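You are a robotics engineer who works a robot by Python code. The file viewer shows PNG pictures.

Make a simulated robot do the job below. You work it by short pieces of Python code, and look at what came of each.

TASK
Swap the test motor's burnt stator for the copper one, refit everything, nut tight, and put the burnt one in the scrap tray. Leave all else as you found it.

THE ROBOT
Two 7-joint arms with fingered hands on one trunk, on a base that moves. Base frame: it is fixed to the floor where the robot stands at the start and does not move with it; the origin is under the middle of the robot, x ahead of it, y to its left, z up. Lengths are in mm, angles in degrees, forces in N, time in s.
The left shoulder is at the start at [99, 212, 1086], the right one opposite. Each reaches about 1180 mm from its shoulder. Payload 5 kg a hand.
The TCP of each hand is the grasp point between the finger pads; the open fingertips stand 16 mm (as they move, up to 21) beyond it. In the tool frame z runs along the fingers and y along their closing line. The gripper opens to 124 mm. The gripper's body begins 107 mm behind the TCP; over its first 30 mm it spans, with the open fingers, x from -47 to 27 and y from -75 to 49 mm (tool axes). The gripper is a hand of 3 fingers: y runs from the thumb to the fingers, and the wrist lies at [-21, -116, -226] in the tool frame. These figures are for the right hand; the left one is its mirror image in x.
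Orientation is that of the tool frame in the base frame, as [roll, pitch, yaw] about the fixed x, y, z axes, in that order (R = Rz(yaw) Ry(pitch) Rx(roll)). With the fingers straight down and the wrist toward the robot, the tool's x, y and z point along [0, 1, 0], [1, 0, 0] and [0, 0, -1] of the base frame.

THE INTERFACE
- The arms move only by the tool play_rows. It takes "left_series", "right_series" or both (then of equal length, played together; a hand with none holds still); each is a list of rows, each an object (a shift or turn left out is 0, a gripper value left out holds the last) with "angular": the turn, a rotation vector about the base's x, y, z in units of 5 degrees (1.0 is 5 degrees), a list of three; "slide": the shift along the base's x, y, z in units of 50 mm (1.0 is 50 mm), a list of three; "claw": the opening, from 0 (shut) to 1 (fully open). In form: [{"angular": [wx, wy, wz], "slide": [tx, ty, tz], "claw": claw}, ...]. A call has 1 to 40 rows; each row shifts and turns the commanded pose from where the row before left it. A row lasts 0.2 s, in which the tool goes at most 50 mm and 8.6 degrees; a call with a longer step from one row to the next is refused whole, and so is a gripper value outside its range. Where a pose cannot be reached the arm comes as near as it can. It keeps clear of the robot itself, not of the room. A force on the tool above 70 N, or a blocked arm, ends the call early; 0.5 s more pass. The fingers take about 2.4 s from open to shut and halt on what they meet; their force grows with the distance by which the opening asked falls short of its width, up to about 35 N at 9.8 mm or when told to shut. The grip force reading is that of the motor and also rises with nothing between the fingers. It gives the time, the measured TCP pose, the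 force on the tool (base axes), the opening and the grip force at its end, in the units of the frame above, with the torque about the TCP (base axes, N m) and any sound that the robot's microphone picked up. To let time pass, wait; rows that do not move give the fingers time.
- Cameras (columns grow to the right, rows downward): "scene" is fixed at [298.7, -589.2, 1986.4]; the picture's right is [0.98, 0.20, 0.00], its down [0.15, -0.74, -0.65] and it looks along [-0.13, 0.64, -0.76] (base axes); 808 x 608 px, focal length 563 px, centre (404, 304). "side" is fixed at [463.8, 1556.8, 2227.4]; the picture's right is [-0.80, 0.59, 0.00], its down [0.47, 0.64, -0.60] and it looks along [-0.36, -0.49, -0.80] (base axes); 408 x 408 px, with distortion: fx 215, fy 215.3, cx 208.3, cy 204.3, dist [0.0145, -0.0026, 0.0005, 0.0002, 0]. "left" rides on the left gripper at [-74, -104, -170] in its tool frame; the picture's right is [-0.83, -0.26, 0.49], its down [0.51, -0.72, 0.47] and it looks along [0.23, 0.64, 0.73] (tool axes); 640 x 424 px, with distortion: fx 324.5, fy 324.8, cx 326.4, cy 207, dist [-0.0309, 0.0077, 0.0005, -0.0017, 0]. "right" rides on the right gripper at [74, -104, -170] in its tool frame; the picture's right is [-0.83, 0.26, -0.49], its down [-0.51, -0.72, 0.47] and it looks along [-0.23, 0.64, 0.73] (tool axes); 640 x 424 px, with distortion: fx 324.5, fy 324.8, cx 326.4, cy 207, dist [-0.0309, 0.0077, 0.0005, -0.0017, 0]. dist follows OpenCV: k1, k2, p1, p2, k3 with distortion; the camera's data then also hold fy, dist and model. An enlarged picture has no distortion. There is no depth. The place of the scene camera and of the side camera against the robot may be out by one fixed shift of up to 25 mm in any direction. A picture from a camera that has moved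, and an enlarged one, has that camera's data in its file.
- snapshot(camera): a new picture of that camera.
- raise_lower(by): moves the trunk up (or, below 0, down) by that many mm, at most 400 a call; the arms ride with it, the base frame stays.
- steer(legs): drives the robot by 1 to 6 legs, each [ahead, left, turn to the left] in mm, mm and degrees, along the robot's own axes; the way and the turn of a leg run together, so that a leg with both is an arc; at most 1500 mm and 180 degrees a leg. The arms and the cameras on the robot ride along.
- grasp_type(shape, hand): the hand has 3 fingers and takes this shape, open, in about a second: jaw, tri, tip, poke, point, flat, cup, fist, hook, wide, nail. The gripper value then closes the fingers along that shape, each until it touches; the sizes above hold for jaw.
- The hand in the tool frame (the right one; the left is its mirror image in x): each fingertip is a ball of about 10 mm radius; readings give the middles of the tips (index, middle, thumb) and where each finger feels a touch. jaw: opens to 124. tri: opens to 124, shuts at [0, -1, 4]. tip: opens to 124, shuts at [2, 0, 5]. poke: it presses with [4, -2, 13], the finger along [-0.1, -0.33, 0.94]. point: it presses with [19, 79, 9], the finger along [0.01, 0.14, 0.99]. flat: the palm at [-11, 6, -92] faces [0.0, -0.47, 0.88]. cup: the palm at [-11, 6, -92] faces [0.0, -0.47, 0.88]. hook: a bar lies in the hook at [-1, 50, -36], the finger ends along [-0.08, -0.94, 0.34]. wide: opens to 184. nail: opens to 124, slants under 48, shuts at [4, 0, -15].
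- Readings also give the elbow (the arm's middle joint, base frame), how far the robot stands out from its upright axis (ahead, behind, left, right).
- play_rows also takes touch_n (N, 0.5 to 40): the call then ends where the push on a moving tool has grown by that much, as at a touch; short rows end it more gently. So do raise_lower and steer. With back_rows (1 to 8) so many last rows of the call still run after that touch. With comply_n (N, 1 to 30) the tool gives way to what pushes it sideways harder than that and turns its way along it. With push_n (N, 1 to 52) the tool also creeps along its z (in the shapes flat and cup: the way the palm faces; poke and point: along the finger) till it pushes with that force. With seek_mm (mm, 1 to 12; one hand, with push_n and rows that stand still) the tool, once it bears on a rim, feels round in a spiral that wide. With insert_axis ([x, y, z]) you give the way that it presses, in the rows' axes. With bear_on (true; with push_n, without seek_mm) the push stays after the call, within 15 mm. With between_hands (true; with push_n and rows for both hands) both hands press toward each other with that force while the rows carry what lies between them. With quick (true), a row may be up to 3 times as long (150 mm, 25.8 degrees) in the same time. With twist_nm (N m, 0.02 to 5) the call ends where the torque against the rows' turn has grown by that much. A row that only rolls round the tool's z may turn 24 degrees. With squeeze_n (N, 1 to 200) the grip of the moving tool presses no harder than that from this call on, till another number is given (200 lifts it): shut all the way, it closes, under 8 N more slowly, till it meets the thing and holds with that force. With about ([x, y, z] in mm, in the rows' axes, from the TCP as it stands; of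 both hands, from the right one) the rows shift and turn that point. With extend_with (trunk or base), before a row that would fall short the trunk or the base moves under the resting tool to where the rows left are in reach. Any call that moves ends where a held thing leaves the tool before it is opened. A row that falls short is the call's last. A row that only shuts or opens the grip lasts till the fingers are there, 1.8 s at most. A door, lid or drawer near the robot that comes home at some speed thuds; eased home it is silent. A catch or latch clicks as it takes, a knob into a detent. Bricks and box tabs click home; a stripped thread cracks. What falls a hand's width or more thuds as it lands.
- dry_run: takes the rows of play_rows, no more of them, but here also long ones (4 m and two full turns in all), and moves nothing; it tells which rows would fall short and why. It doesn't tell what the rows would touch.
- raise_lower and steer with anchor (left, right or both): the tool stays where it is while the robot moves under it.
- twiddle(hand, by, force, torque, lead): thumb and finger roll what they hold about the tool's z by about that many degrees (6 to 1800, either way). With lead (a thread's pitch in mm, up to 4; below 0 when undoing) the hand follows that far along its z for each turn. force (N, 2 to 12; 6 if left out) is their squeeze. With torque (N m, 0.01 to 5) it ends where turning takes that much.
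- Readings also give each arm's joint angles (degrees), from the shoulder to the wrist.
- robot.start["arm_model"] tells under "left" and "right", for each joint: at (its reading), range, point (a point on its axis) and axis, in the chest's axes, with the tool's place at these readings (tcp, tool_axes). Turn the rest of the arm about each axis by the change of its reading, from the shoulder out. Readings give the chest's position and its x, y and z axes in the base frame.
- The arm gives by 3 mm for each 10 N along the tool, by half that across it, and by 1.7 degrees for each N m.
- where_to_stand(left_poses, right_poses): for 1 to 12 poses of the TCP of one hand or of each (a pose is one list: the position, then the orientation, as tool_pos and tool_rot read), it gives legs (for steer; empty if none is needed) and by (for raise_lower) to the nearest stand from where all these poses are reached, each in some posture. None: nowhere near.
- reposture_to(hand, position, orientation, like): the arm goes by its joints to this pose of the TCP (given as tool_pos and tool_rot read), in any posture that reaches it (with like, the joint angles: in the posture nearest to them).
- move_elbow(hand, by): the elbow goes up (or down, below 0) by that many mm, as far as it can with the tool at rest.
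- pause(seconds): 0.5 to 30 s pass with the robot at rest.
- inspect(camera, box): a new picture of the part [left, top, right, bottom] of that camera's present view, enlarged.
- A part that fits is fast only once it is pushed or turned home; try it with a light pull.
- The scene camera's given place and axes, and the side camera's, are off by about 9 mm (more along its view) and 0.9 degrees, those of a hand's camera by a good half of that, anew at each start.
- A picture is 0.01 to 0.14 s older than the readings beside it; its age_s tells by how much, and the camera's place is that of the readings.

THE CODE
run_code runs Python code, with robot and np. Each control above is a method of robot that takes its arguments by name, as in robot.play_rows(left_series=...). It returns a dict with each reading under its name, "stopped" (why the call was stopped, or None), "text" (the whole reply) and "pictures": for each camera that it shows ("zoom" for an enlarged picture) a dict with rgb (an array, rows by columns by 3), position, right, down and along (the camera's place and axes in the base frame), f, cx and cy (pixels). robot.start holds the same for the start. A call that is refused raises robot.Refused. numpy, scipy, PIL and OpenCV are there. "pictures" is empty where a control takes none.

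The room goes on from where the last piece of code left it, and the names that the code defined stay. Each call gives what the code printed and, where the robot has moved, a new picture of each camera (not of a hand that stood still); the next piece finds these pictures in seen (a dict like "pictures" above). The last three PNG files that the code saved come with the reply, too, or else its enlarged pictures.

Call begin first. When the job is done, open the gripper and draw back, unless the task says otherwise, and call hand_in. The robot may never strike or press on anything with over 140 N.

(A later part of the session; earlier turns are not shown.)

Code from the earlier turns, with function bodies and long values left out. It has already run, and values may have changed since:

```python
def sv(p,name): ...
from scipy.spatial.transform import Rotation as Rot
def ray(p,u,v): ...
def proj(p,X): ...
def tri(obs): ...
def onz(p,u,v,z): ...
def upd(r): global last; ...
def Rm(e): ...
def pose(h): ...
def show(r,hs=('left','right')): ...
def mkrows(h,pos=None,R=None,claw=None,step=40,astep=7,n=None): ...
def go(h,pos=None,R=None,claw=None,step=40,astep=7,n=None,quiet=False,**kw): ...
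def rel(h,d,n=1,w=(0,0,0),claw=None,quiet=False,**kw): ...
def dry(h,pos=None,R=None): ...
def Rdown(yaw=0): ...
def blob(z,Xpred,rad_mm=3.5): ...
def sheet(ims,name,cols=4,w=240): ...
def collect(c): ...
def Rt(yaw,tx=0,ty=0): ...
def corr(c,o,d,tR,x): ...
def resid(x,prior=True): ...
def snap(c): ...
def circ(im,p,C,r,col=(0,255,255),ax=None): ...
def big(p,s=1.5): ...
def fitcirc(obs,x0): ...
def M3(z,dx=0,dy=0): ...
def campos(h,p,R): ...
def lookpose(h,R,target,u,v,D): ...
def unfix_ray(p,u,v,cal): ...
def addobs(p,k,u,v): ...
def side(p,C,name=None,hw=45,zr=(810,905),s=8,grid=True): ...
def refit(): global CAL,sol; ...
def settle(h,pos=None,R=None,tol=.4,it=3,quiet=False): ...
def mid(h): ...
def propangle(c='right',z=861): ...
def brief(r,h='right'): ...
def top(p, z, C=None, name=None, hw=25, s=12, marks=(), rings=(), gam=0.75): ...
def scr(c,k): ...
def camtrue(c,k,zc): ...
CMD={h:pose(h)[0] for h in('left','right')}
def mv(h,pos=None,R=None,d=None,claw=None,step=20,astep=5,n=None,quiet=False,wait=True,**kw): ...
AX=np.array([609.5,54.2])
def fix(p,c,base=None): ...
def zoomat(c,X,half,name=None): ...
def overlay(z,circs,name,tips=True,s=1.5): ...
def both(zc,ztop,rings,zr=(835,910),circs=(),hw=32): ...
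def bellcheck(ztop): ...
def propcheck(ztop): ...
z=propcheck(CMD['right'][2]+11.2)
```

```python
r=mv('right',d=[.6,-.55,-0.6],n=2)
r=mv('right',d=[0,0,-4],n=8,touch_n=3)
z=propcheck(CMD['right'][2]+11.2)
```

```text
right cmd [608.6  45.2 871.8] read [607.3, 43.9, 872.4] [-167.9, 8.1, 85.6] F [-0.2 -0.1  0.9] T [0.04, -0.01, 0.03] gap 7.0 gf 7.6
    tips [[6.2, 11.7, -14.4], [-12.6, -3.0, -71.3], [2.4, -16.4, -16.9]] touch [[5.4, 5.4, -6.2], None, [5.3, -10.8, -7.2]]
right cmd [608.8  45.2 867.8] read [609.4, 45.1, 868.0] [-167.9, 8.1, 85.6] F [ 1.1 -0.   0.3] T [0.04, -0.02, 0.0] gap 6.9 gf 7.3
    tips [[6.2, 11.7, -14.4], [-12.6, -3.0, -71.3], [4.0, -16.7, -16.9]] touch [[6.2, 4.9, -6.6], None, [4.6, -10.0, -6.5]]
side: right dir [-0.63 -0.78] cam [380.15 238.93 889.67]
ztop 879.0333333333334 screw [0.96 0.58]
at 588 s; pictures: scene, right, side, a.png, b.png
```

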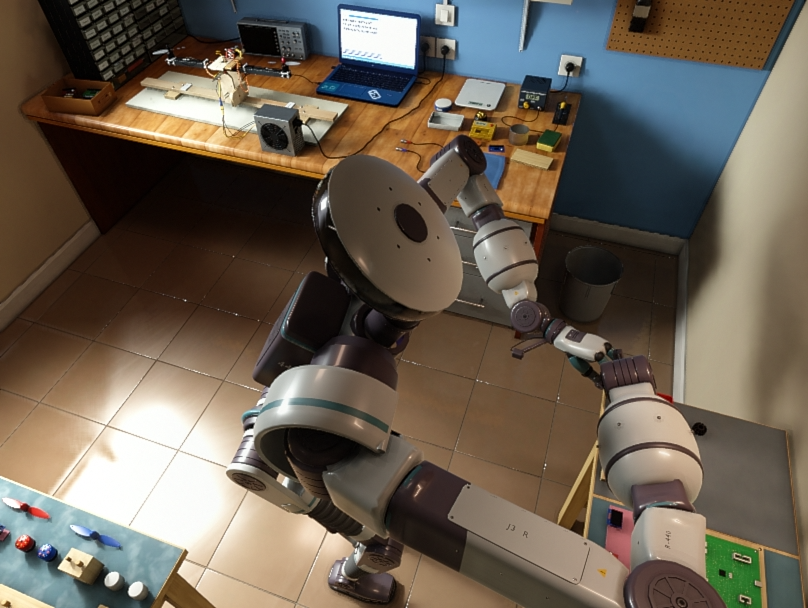

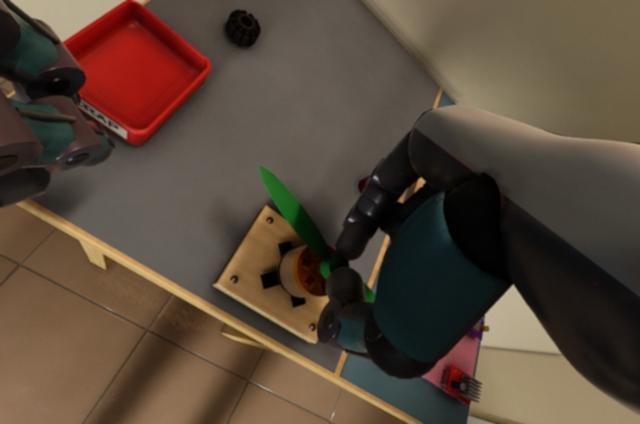

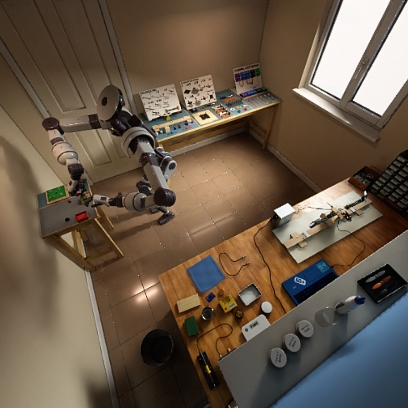

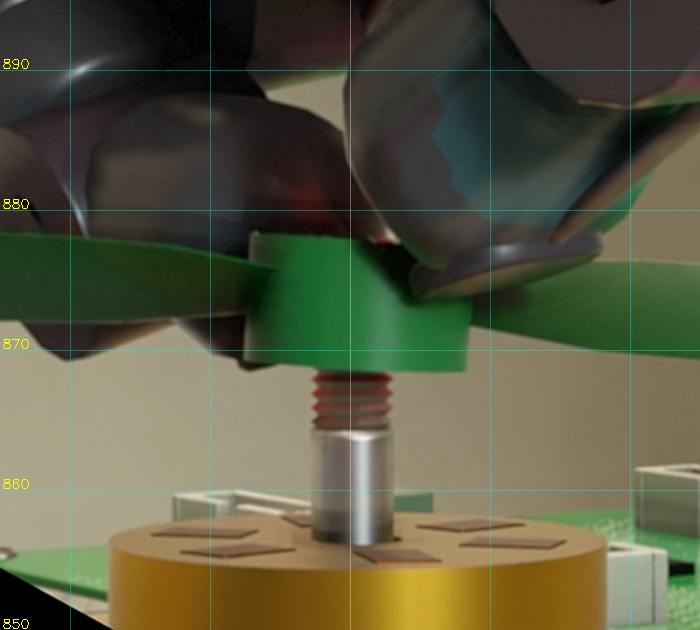

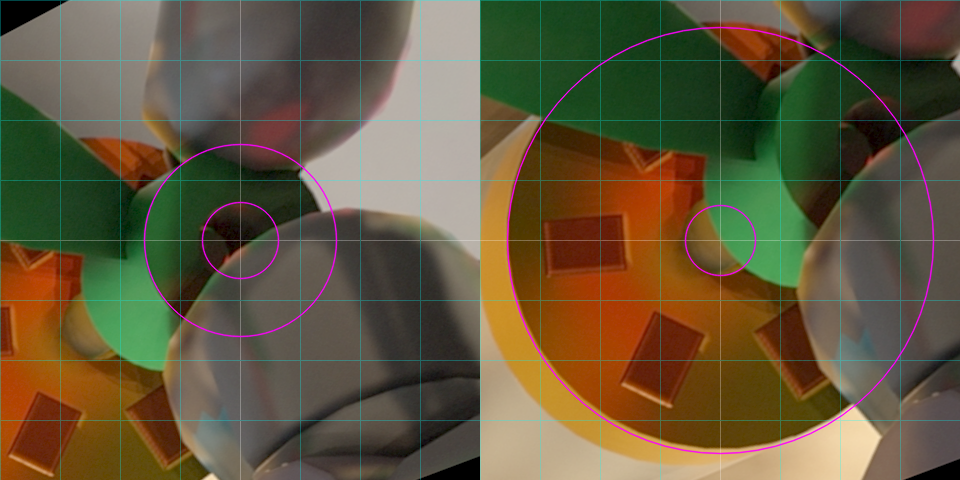

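```python
r=mv('right',d=[0.2,0.3,-11.5],n=14,touch_n=3)
z=propcheck(CMD['right'][2]+10.5);print(propangle())
```

```text
right cmd [609.2  45.5 858.7] read [609.5, 45.5, 858.7] [-168.0, 8.1, 85.5] F [ 2.  -0.  -0.1] T [-0.05, 0.02, -0.04] gap 7.0 gf 7.5
   STOP stopped in row 14 (right hand): the force on the tool changed by as much as was asked; the commanded pose now lies on the row's line, as far along as the tool got
    tips [[6.2, 11.7, -14.4], [-12.6, -3.0, -71.3], [2.8, -16.6, -17.4]] touch [[5.4, 5.0, -7.3], None, [4.8, -9.0, -6.4]]
side: right dir [-0.63 -0.78] cam [380.27 238.93 889.59]
ztop 869.2330000000001 screw [1.21 0.92]
(np.float64(63.54976266898481), 393)
at 592 s; pictures: scene, right, side, a.png, b.png
```

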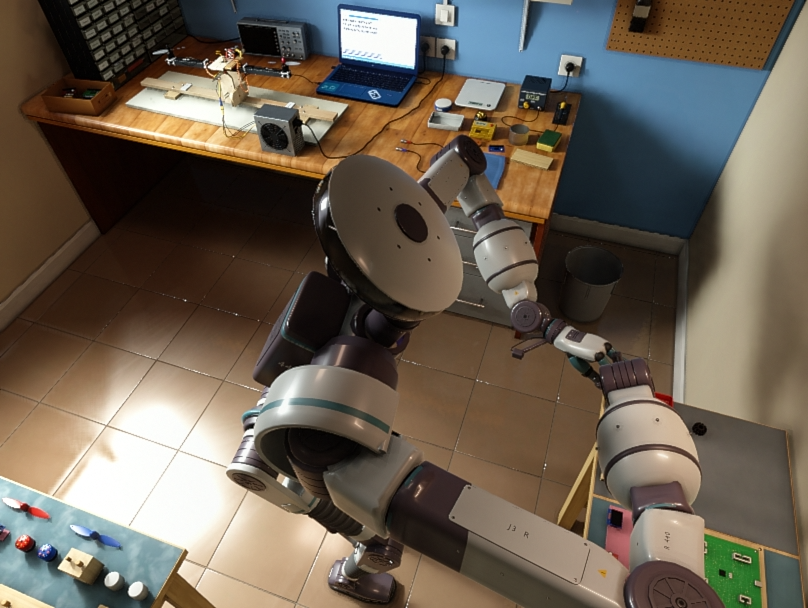

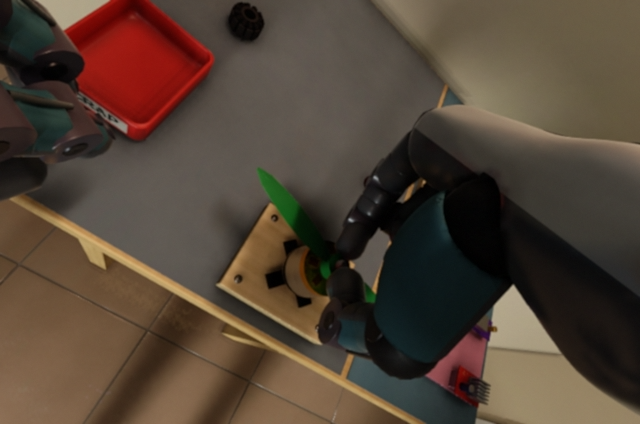

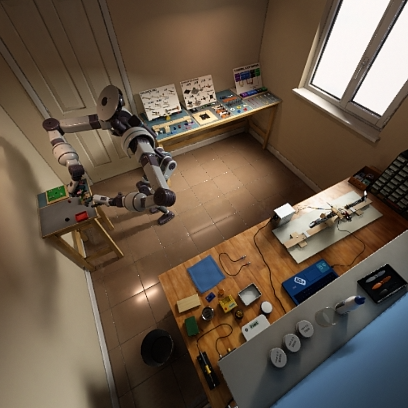

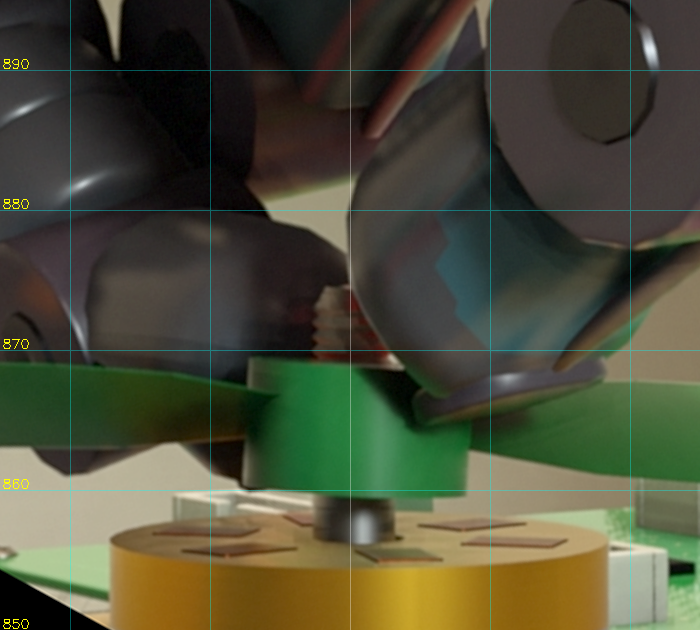

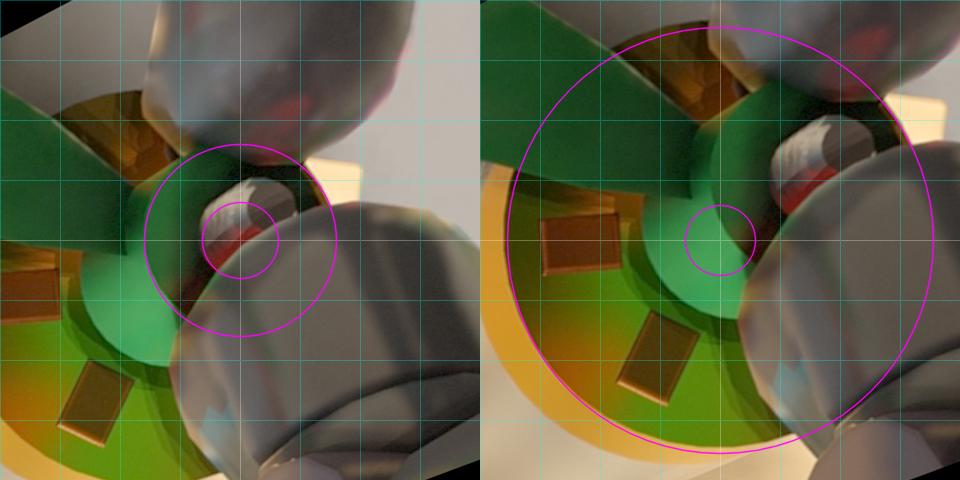

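```python
p=CMD['right'];Rz=Rot.from_euler('z',18,degrees=True);c=np.r_[AX,p[2]]
mv('right',c+Rz.apply(p-c)+[0.4,0,-1.5],Rz*pose('right')[1],astep=2)
mv('right',n=3,claw=0.13)
mv('right',n=2,claw=0.2)
mv('right',d=[0,0,45],step=8)
print(propangle())
s2=zoomat('left',M3(860),45);side(s2,AX,'a.png',hw=35,zr=(820,885),s=10);
```

```text
right cmd [612.2  44.8 858.6] read [612.3, 43.7, 859.9] [-168.3, 7.7, 103.5] F [ 1.3 -1.   0. ] T [-0.03, 0.0, 0.0] gap 6.9 gf 7.0
    tips [[6.2, 11.7, -14.4], [-12.6, -3.0, -71.3], [2.8, -16.6, -17.4]] touch [[7.6, 4.8, -6.6], None, [6.8, -9.9, -7.8]]
right cmd [612.1  44.6 859. ] read [611.9, 44.0, 859.9] [-168.3, 7.7, 103.5] F [0.3 0.2 0. ] T [-0.03, 0.01, 0.0] gap 16.4 gf 0.1
right cmd [612.   44.4 859.2] read [611.8, 44.0, 859.9] [-168.3, 7.7, 103.5] F [0.3 0.  0.2] T [0.0, 0.04, 0.01] gap 23.6 gf 0.0
right cmd [611.9  44.6 903.8] read [611.4, 45.5, 902.1] [-168.3, 7.7, 103.5] F [-0.1  0.  -0. ] T [-0.01, 0.0, 0.03] gap 23.6 gf 0.1
(np.float64(80.41178167493293), 288)
side: right dir [-0.63 -0.78] cam [380.2  239.26 889.67]
at 600 s; pictures: scene, right, side, a.png
```

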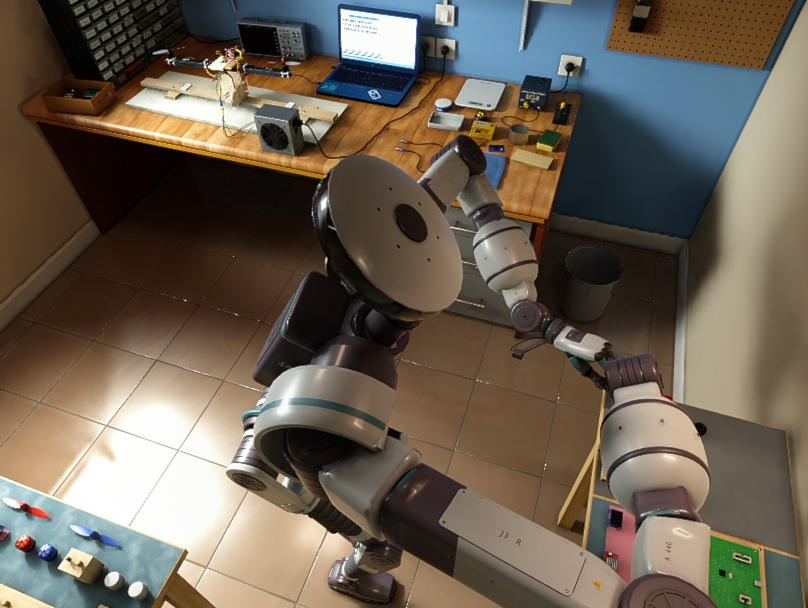

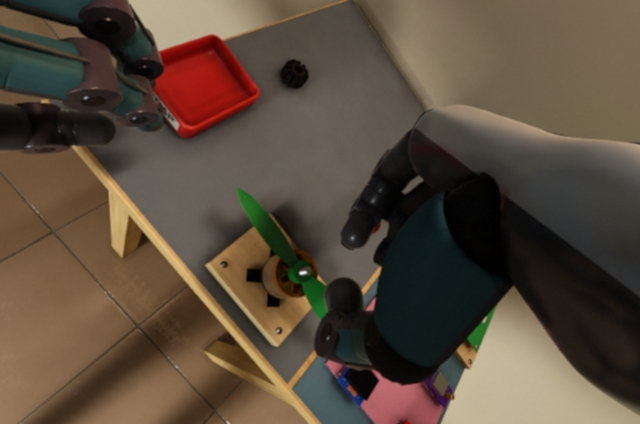

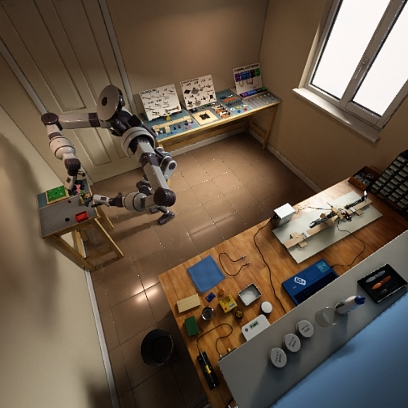

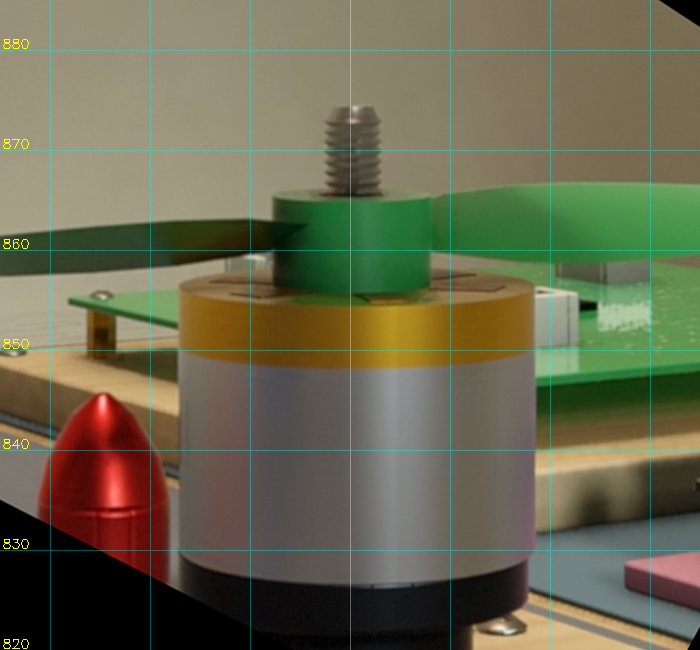

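```python
R=Rt(15)
mv('right',[700,15,915],R,step=15,astep=3)
mv('right',[724,5,860],step=12,claw=0.23)
z=zoomat('right',[724,8,812],36)
sheet([top(z,812.5,[724,8],hw=20,s=12,rings=[9.3],gam=.6),top(z,827,[724,8],hw=20,s=12,rings=[1],gam=.6)],'a.png',2,480)
s2=zoomat('left',[724,8,815],36);side(s2,[724,8],'b.png',hw=25,zr=(790,840),s=9);
```

```text
right cmd [701.   15.2 914.2] read [702.0, 15.5, 913.5] [-179.7, 0.3, 104.8] F [-0.5 -0.1 -0.1] T [-0.01, -0.02, -0.01] gap 23.6 gf 0.1
right cmd [723.7   5.6 859.9] read [723.1, 6.8, 859.6] [-179.6, 0.5, 104.9] F [-0.5  0.3  0.2] T [0.01, 0.03, 0.01] gap 27.5 gf 0.0
side: right dir [-0.56 -0.83] cam [380.2  239.26 889.67]
at 604 s; pictures: scene, right, side, a.png, b.png
```

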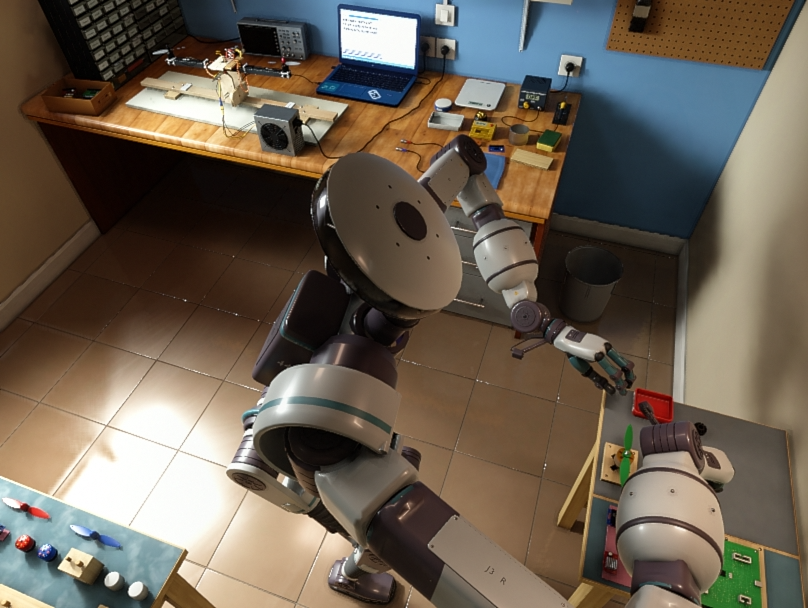

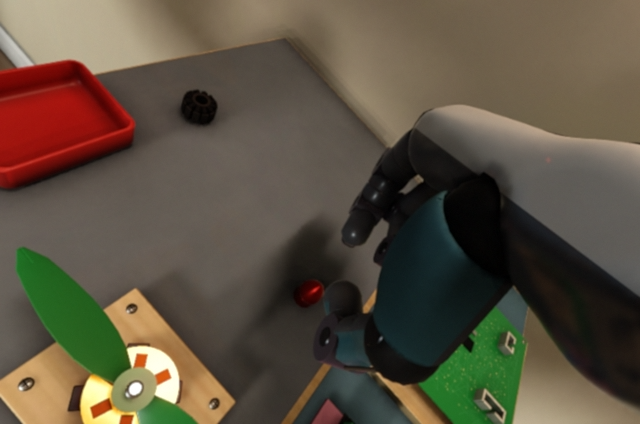

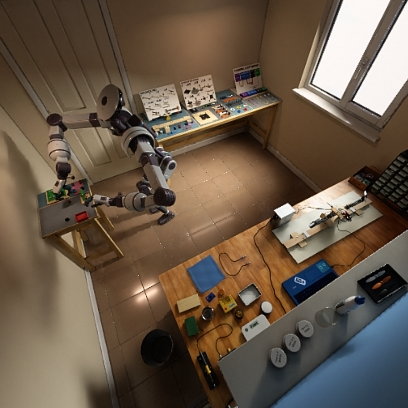

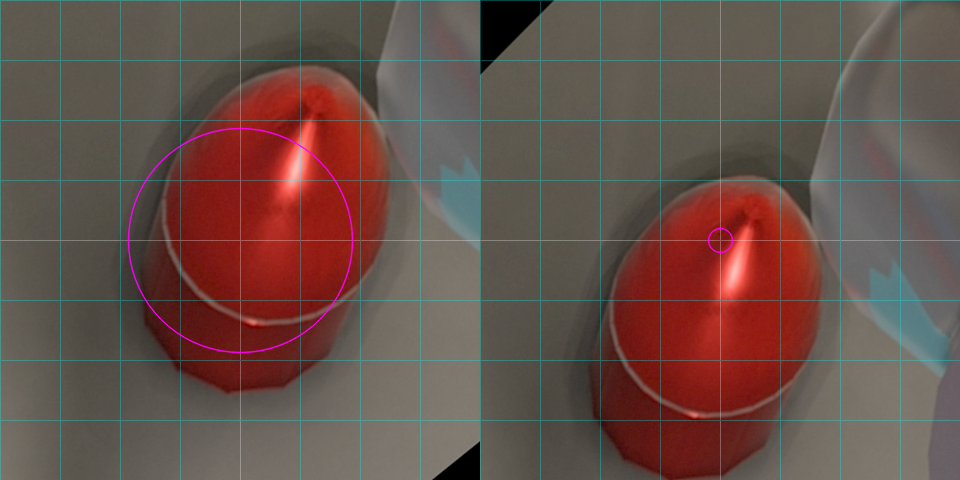

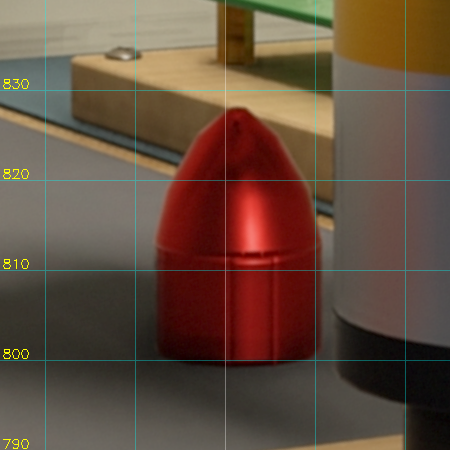

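```python
NP=np.array([726.4,5.2]);R=Rt(5);NAIL=np.array([4.2,-1.0,0])
mv('right',np.r_[NP,830]-R.apply(NAIL),R,step=8,claw=0.23)
mv('right',np.r_[NP,802]-R.apply(NAIL),step=4,touch_n=2)
mv('right',d=[0,0,-9],n=12,touch_n=1.5)
z=zoomat('right',np.r_[NP,812],40);top(z,812.5,z['tp']+z['tR'].apply(NAIL),'a.png',hw=22,s=12,rings=[9.3],gam=.6)
s2=zoomat('left',np.r_[NP,815],36);side(s2,NP,'b.png',hw=35,zr=(790,840),s=9);
```

```text
right cmd [727.5   0.3 830.1] read [726.9, -2.0, 830.3] [179.7, -0.4, 95.1] F [-0.3  0.  -0.2] T [0.0, -0.02, 0.01] gap 27.5 gf 0.1
right cmd [727.7   1.2 802.1] read [727.5, 1.6, 802.5] [179.7, -0.4, 95.1] F [ 0.5  0.  -0.2] T [0.01, -0.01, -0.03] gap 27.5 gf 0.1
right cmd [726.8   1.8 796.4] read [726.8, 1.8, 796.4] [179.7, -0.4, 95.1] F [-0.1  0.   0.4] T [-0.03, -0.01, 0.01] gap 28.6 gf 0.1
   STOP stopped in row 9 (right hand): the force on the tool changed by as much as was asked; the commanded pose now lies on the row's line, as far along as the tool got
    tips [[4.0, 25.2, -13.9], [-13.3, -4.2, -56.6], [2.6, -24.8, -16.4]] touch [[8.7, 19.9, -3.6], None, None]
top: centre [725.43   5.89] z 812.5 (up=+x,left=+y) 12 px/mm
side: right dir [-0.56 -0.83] cam [380.2  239.3  889.67]
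at 612 s; pictures: scene, right, side, a.png, b.png
```

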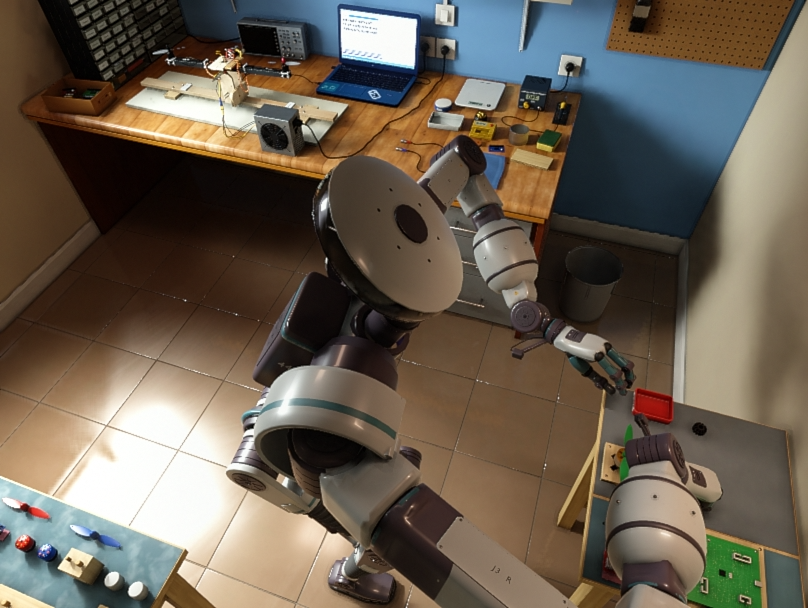

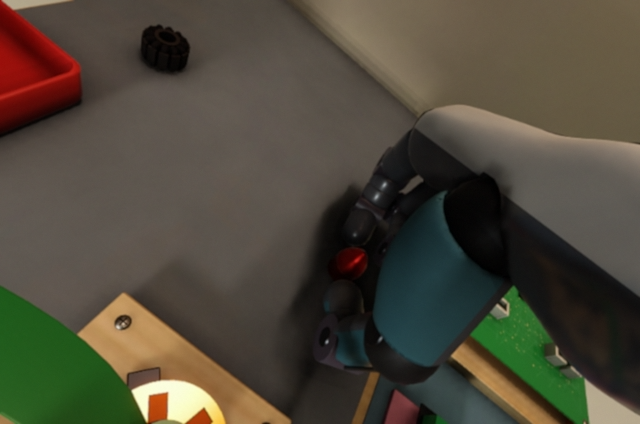

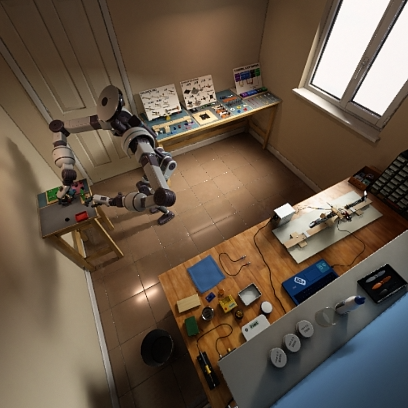

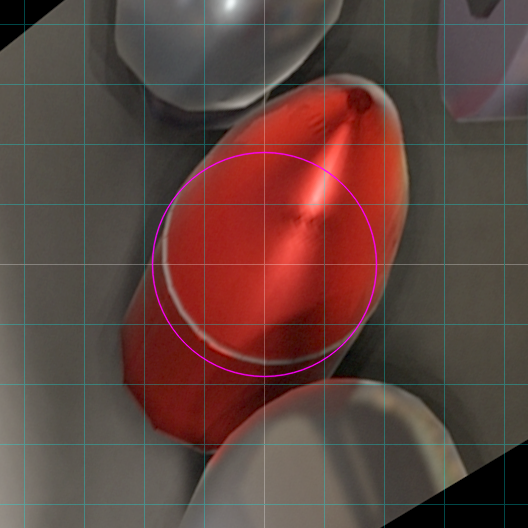

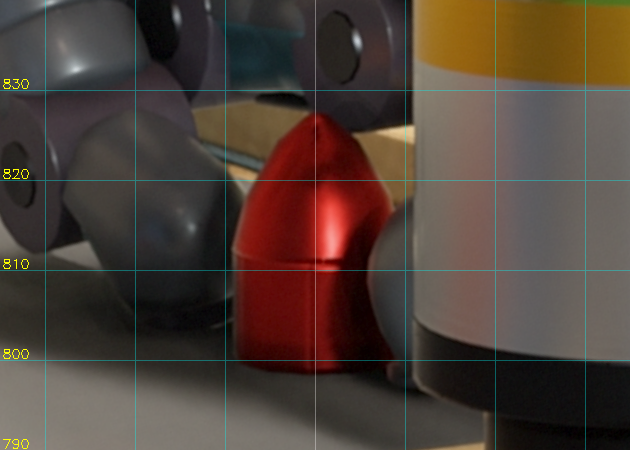

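```python
mv('right',n=9,claw=0.0,squeeze_n=7)
mv('right',d=[0,0,16],n=4)
z=zoomat('right',CMD['right']+[0,0,16],40);top(z,CMD['right'][2]+16.1,z['tp']+z['tR'].apply(NAIL),'a.png',hw=22,s=12,rings=[9.3],gam=.6)
s2=zoomat('left',np.r_[NP,830],36);side(s2,NP,'b.png',hw=35,zr=(805,855),s=9);
```

```text
right cmd [726.8   1.8 796.3] read [726.8, 1.8, 796.3] [179.7, -0.4, 95.1] F [ 0.1 -0.3  0.1] T [0.01, 0.0, 0.0] gap 11.2 gf 6.8
    tips [[6.0, 14.7, -13.8], [-13.5, -3.5, -71.5], [3.5, -19.1, -17.2]] touch [[6.1, 7.4, -15.2], None, [2.4, -11.3, -17.4]]
right cmd [727.4   1.9 811.9] read [728.7, 2.1, 810.9] [179.7, -0.4, 95.1] F [ 0.1 -0.1 -0.4] T [-0.04, 0.0, 0.03] gap 11.2 gf 6.3
    tips [[6.0, 14.7, -13.8], [-13.5, -3.5, -71.5], [3.5, -19.1, -17.2]] touch [[5.8, 6.5, -14.8], None, [2.5, -11.2, -16.4]]
top: centre [726.57   6.07] z 827.9666666666666 (up=+x,left=+y) 12 px/mm
side: right dir [-0.56 -0.83] cam [380.2  239.3  889.67]
at 617 s; pictures: scene, right, side, a.png, b.png
```

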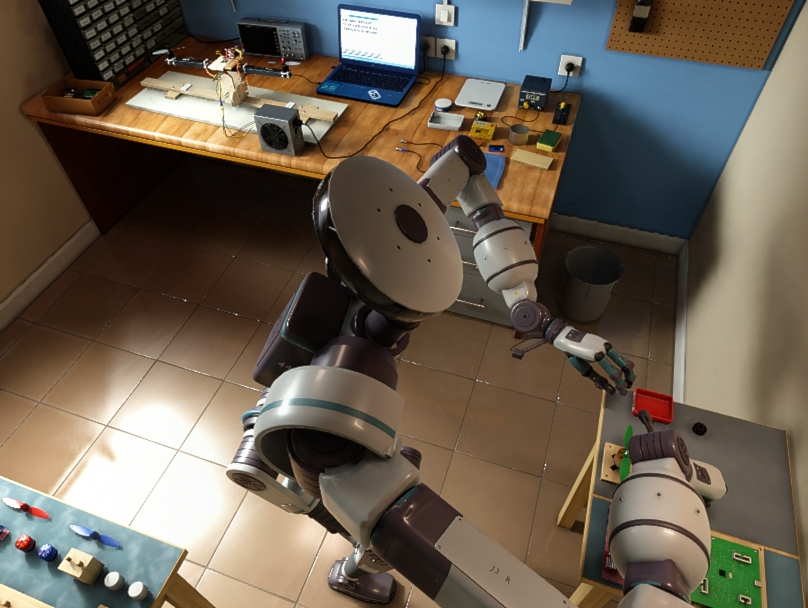

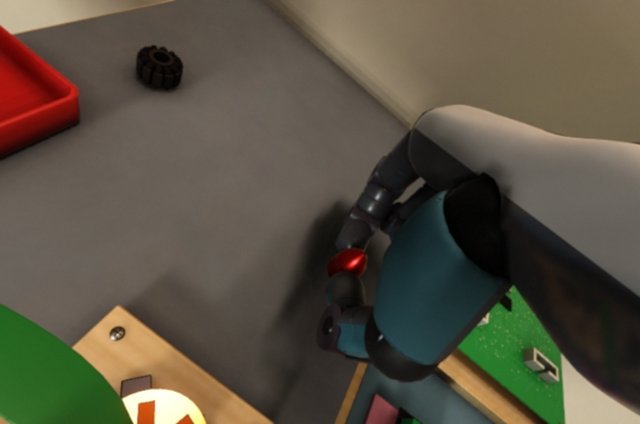

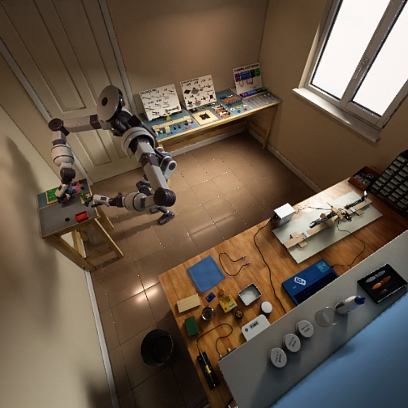

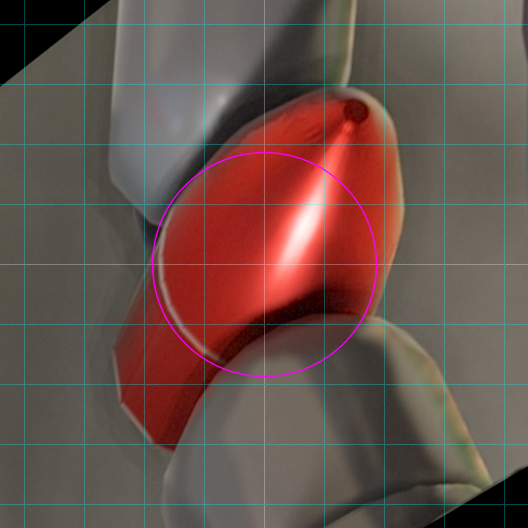

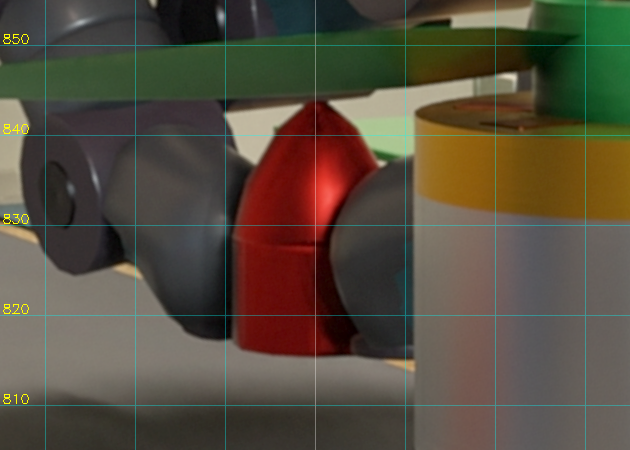

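```python
NT=np.array([3.6,-.55,0])
mv('right',d=[0,0,95],step=14)
R=Rt(40)
mv('right',M3(905)-R.apply(NT),R,step=12,astep=3)
mv('right',M3(882)-R.apply(NT),step=6)
mv('right',M3(874)-R.apply(NT),step=3,touch_n=2)
def nutcheck(dz=16.3):
    zr=CMD['right'][2]+dz
    s2=zoomat('left',M3(882),36);side(s2,AX,'a.png',hw=25,zr=(855,910),s=13)
    z=zoomat('right',M3(zr-10),42)
    sheet([top(z,zr,AX,rings=[9.3],hw=20,s=12,gam=.55),top(z,zr+15,AX,rings=[1],hw=20,s=12,gam=.55),top(z,856.2,AX,rings=[17.75],hw=20,s=12,gam=.6)],'b.png',3,400)
    print('zring',zr,'screw',scr('right',1),'cam',z['position'])
nutcheck()
```

```text
right cmd [726.5   2.2 907. ] read [725.6, 2.4, 907.1] [179.9, -0.3, 95.1] F [-0.2 -0.3  0.4] T [0.0, 0.0, 0.0] gap 11.2 gf 6.4
    tips [[6.0, 14.7, -13.8], [-13.5, -3.5, -71.5], [3.5, -19.1, -17.2]] touch [[6.6, 6.8, -15.4], None, [3.0, -10.6, -17.3]]
right cmd [612.9  50.9 905.4] read [613.6, 50.1, 905.9] [179.8, -0.1, 130.4] F [-0.2 -0.1 -0. ] T [0.01, 0.0, -0.02] gap 11.2 gf 7.3
    tips [[6.0, 14.7, -13.8], [-13.5, -3.5, -71.5], [3.5, -19.1, -17.2]] touch [[5.7, 6.8, -15.2], None, [3.5, -12.0, -17.0]]
right cmd [612.3  51.9 882. ] read [612.5, 52.0, 881.9] [179.8, -0.1, 130.3] F [ 0.4 -0.4  0.2] T [-0.01, -0.03, -0.01] gap 11.2 gf 7.0
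    tips [[6.0, 14.7, -13.8], [-13.5, -3.5, -71.5], [3.5, -19.1, -17.2]] touch [[5.2, 7.2, -15.2], None, [3.3, -11.3, -17.1]]
right cmd [612.5  51.7 873.7] read [613.3, 51.4, 872.9] [179.8, -0.1, 130.3] F [ 0.1 -0.1 -0. ] T [-0.03, -0.02, -0.01] gap 11.2 gf 7.1
    tips [[6.0, 14.7, -13.8], [-13.5, -3.5, -71.5], [3.5, -19.1, -17.2]] touch [[5.8, 7.6, -16.1], None, [3.8, -10.4, -17.3]]
side: right dir [-0.63 -0.78] cam [380.2  239.3  889.67]
zring 890.025 screw [1.36 0.66] cam [ 481.42   40.93 1042.92]
at 625 s; pictures: scene, right, side, a.png, b.png
```

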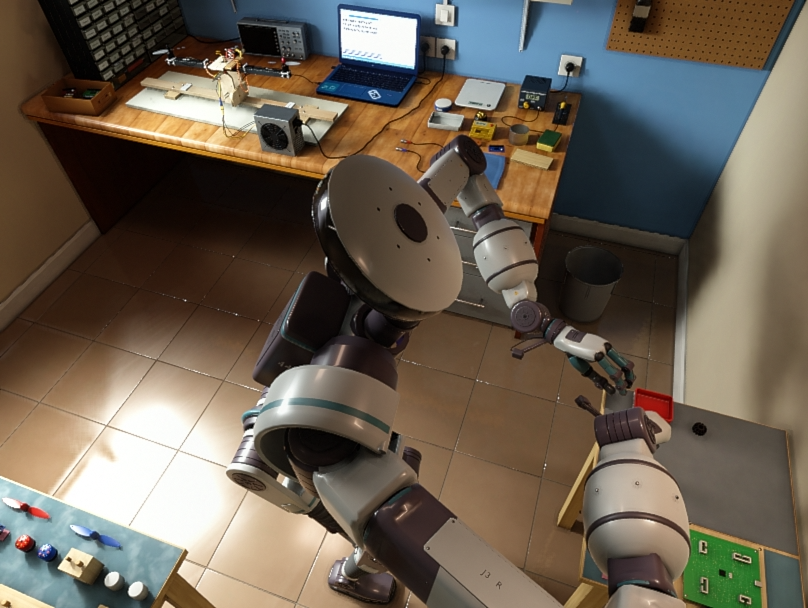

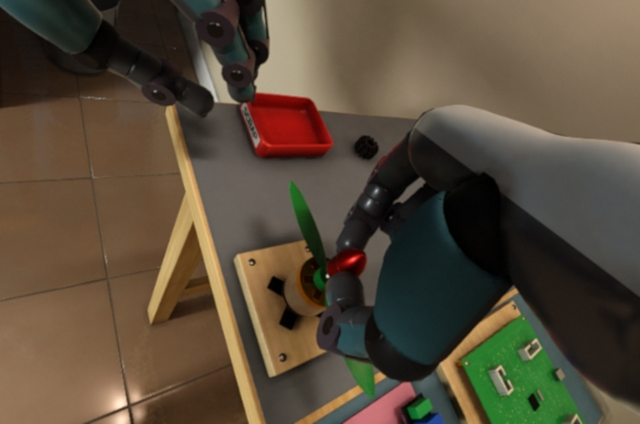

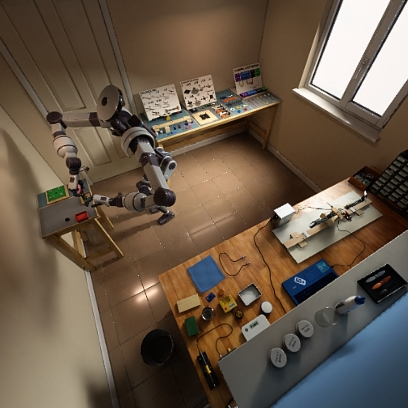

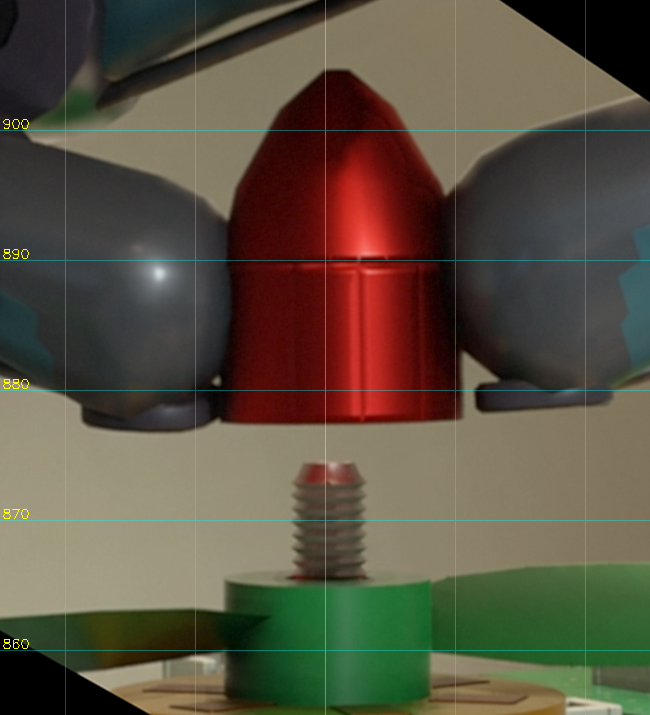

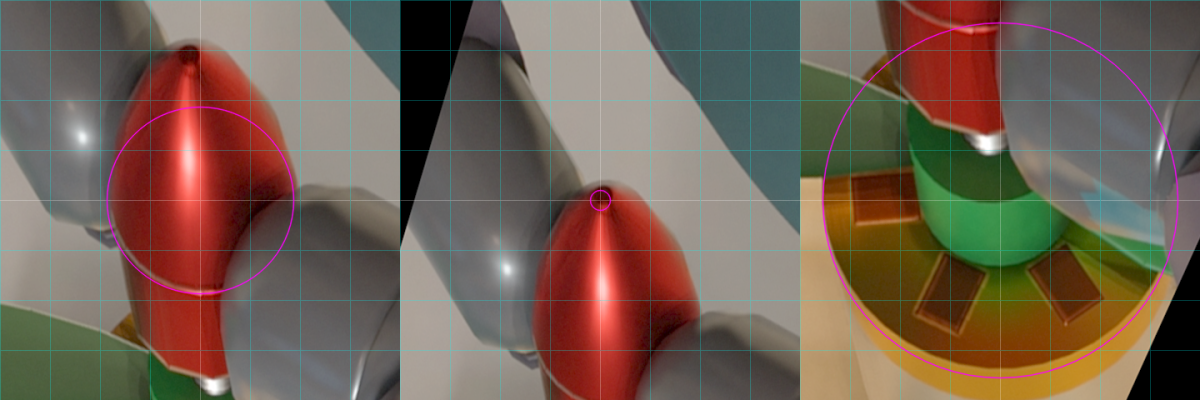

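```python
mv('right',d=[1.0,.5,-1],n=2)
r=mv('right',d=[0,0,-9],n=14,touch_n=2.5)
nutcheck()
```

```text
right cmd [613.6  52.3 872.5] read [614.0, 52.7, 871.5] [179.8, -0.1, 130.3] F [-0.1  0.1  0.1] T [0.03, 0.03, 0.0] gap 11.2 gf 7.9
    tips [[6.0, 14.7, -13.8], [-13.5, -3.5, -71.5], [3.5, -19.1, -17.2]] touch [[6.9, 6.8, -15.1], None, [3.1, -10.5, -17.2]]
right cmd [613.8  52.3 865.8] read [613.8, 52.3, 865.8] [179.8, 0.0, 130.3] F [-0.3  1.  -1. ] T [-0.02, -0.02, 0.02] gap 10.9 gf 7.2
   STOP stopped in row 13 (right hand): the force on the tool changed by as much as was asked; the commanded pose now lies on the row's line, as far along as the tool got
    tips [[6.0, 14.7, -13.8], [-13.5, -3.5, -71.5], [3.3, -19.4, -16.3]] touch [[5.7, 6.8, -14.5], None, [2.8, -11.1, -16.2]]
side: right dir [-0.63 -0.78] cam [380.2  239.3  889.67]
zring 882.0999999999999 screw [1.38 0.7 ] cam [ 482.21   41.88 1035.19]
at 630 s; pictures: scene, right, side, a.png, b.png
```

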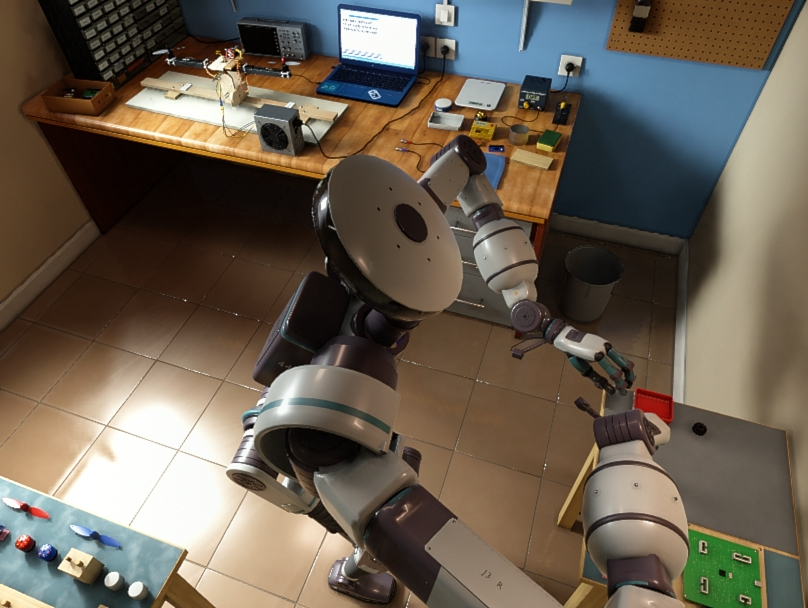

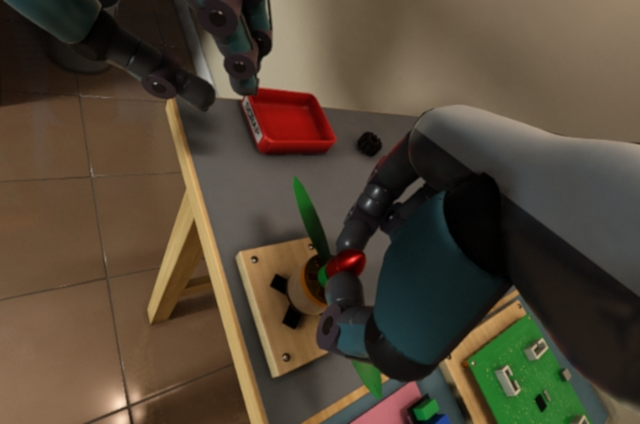

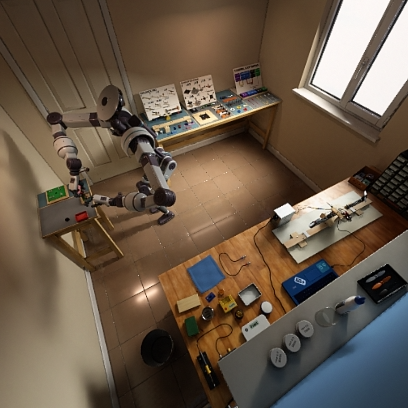

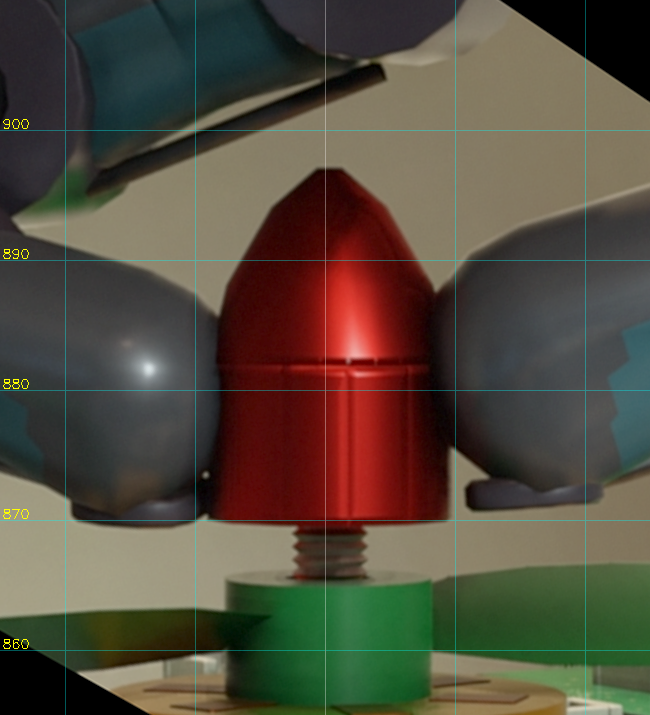

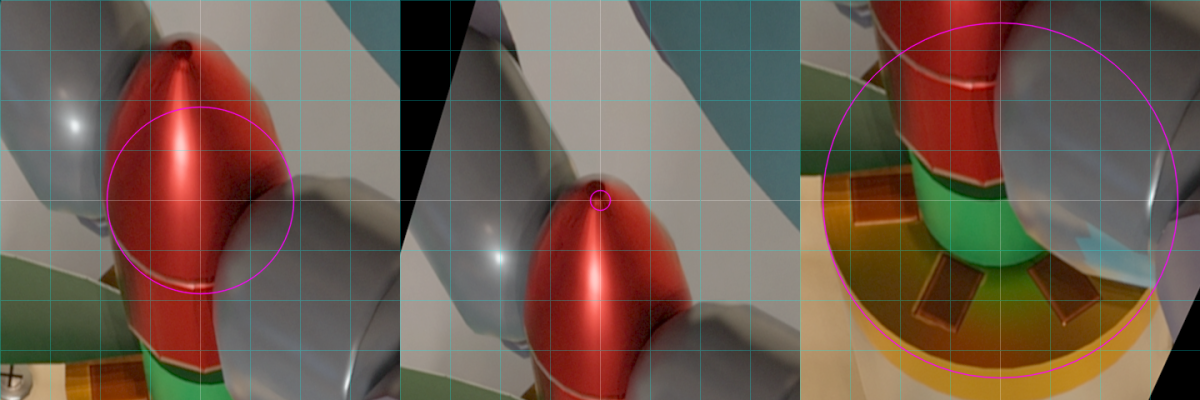

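```python
def axis_from_tool(off=NT):
    p,R=pose('right');return R.apply(off)
def nutz(show_=None):
    s2=zoomat('left',M3(875),36);I=side(s2,AX,hw=25,zr=(850,905),s=12,grid=False).astype(int)
    col=I[:,25*12-8:25*12+16].mean(1)
    red=(col[:,0]>col[:,1]*1.8)&(col[:,0]>60)
    yel=(col[:,0]>col[:,2]*2.2)&(col[:,1]>col[:,2]*1.7)&(col[:,1]>col[:,0]*.6)&(col[:,1]<col[:,0])
    zt=905-np.argmax(red)/12
    return round(zt,2),side(s2,AX,hw=25,zr=(850,905),s=8)
z0,i0=nutz()
r=mv('right',R=Rt(-70),n=14,about=list(axis_from_tool()),push_n=2.5,twist_nm=0.1);brief(r)
z1,i1=nutz();print(z0,z1)
sheet([i0,i1],'a.png',2,400)
```

```text
right cmd [607.6  53.4 862.5] read [607.1, 52.7, 863.1] [-179.8, -0.1, 19.8] F [-3.5 -5.   2.1] T [0.02, -0.08, 0.0] gap 12.9 gf 7.0
    tips [[6.2, 13.3, -15.0], [-13.5, -3.5, -71.5], [3.2, -19.7, -17.1]] touch [[3.4, 7.6, -12.2], None, [4.5, -12.0, -18.1]]
time_s: 633.3
right_tool_pos: [607.1, 52.6, 863.1]
right_tool_rot: [-179.8, -0.2, 19.8]
right_contact_force: [-3.5, -5.7, 2.1]
right_torque: [0.03, -0.08, 0.01]
right_finger_gap: 12.9
right_grasp_force: 7.2
right_shape: nail
right_fingertips: [[6.2, 13.3, -15.0], [-13.5, -3.5, -71.5], [3.8, -20.2, -16.2]]
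right_touch: [[3.0, 7.0, -11.5], -, [4.5, -10.6, -17.3]]
right_joint angles: [115.4, 12.8, -99.9, 107.0, -107.1, 116.4, -16.2]
right_elbow: [549.8, -281.6, 1164.0]
right joints allow a turn about the tool's z of: [200.0, -140.0]
892.83 896.67
at 634 s; pictures: scene, right, side, a.png
```

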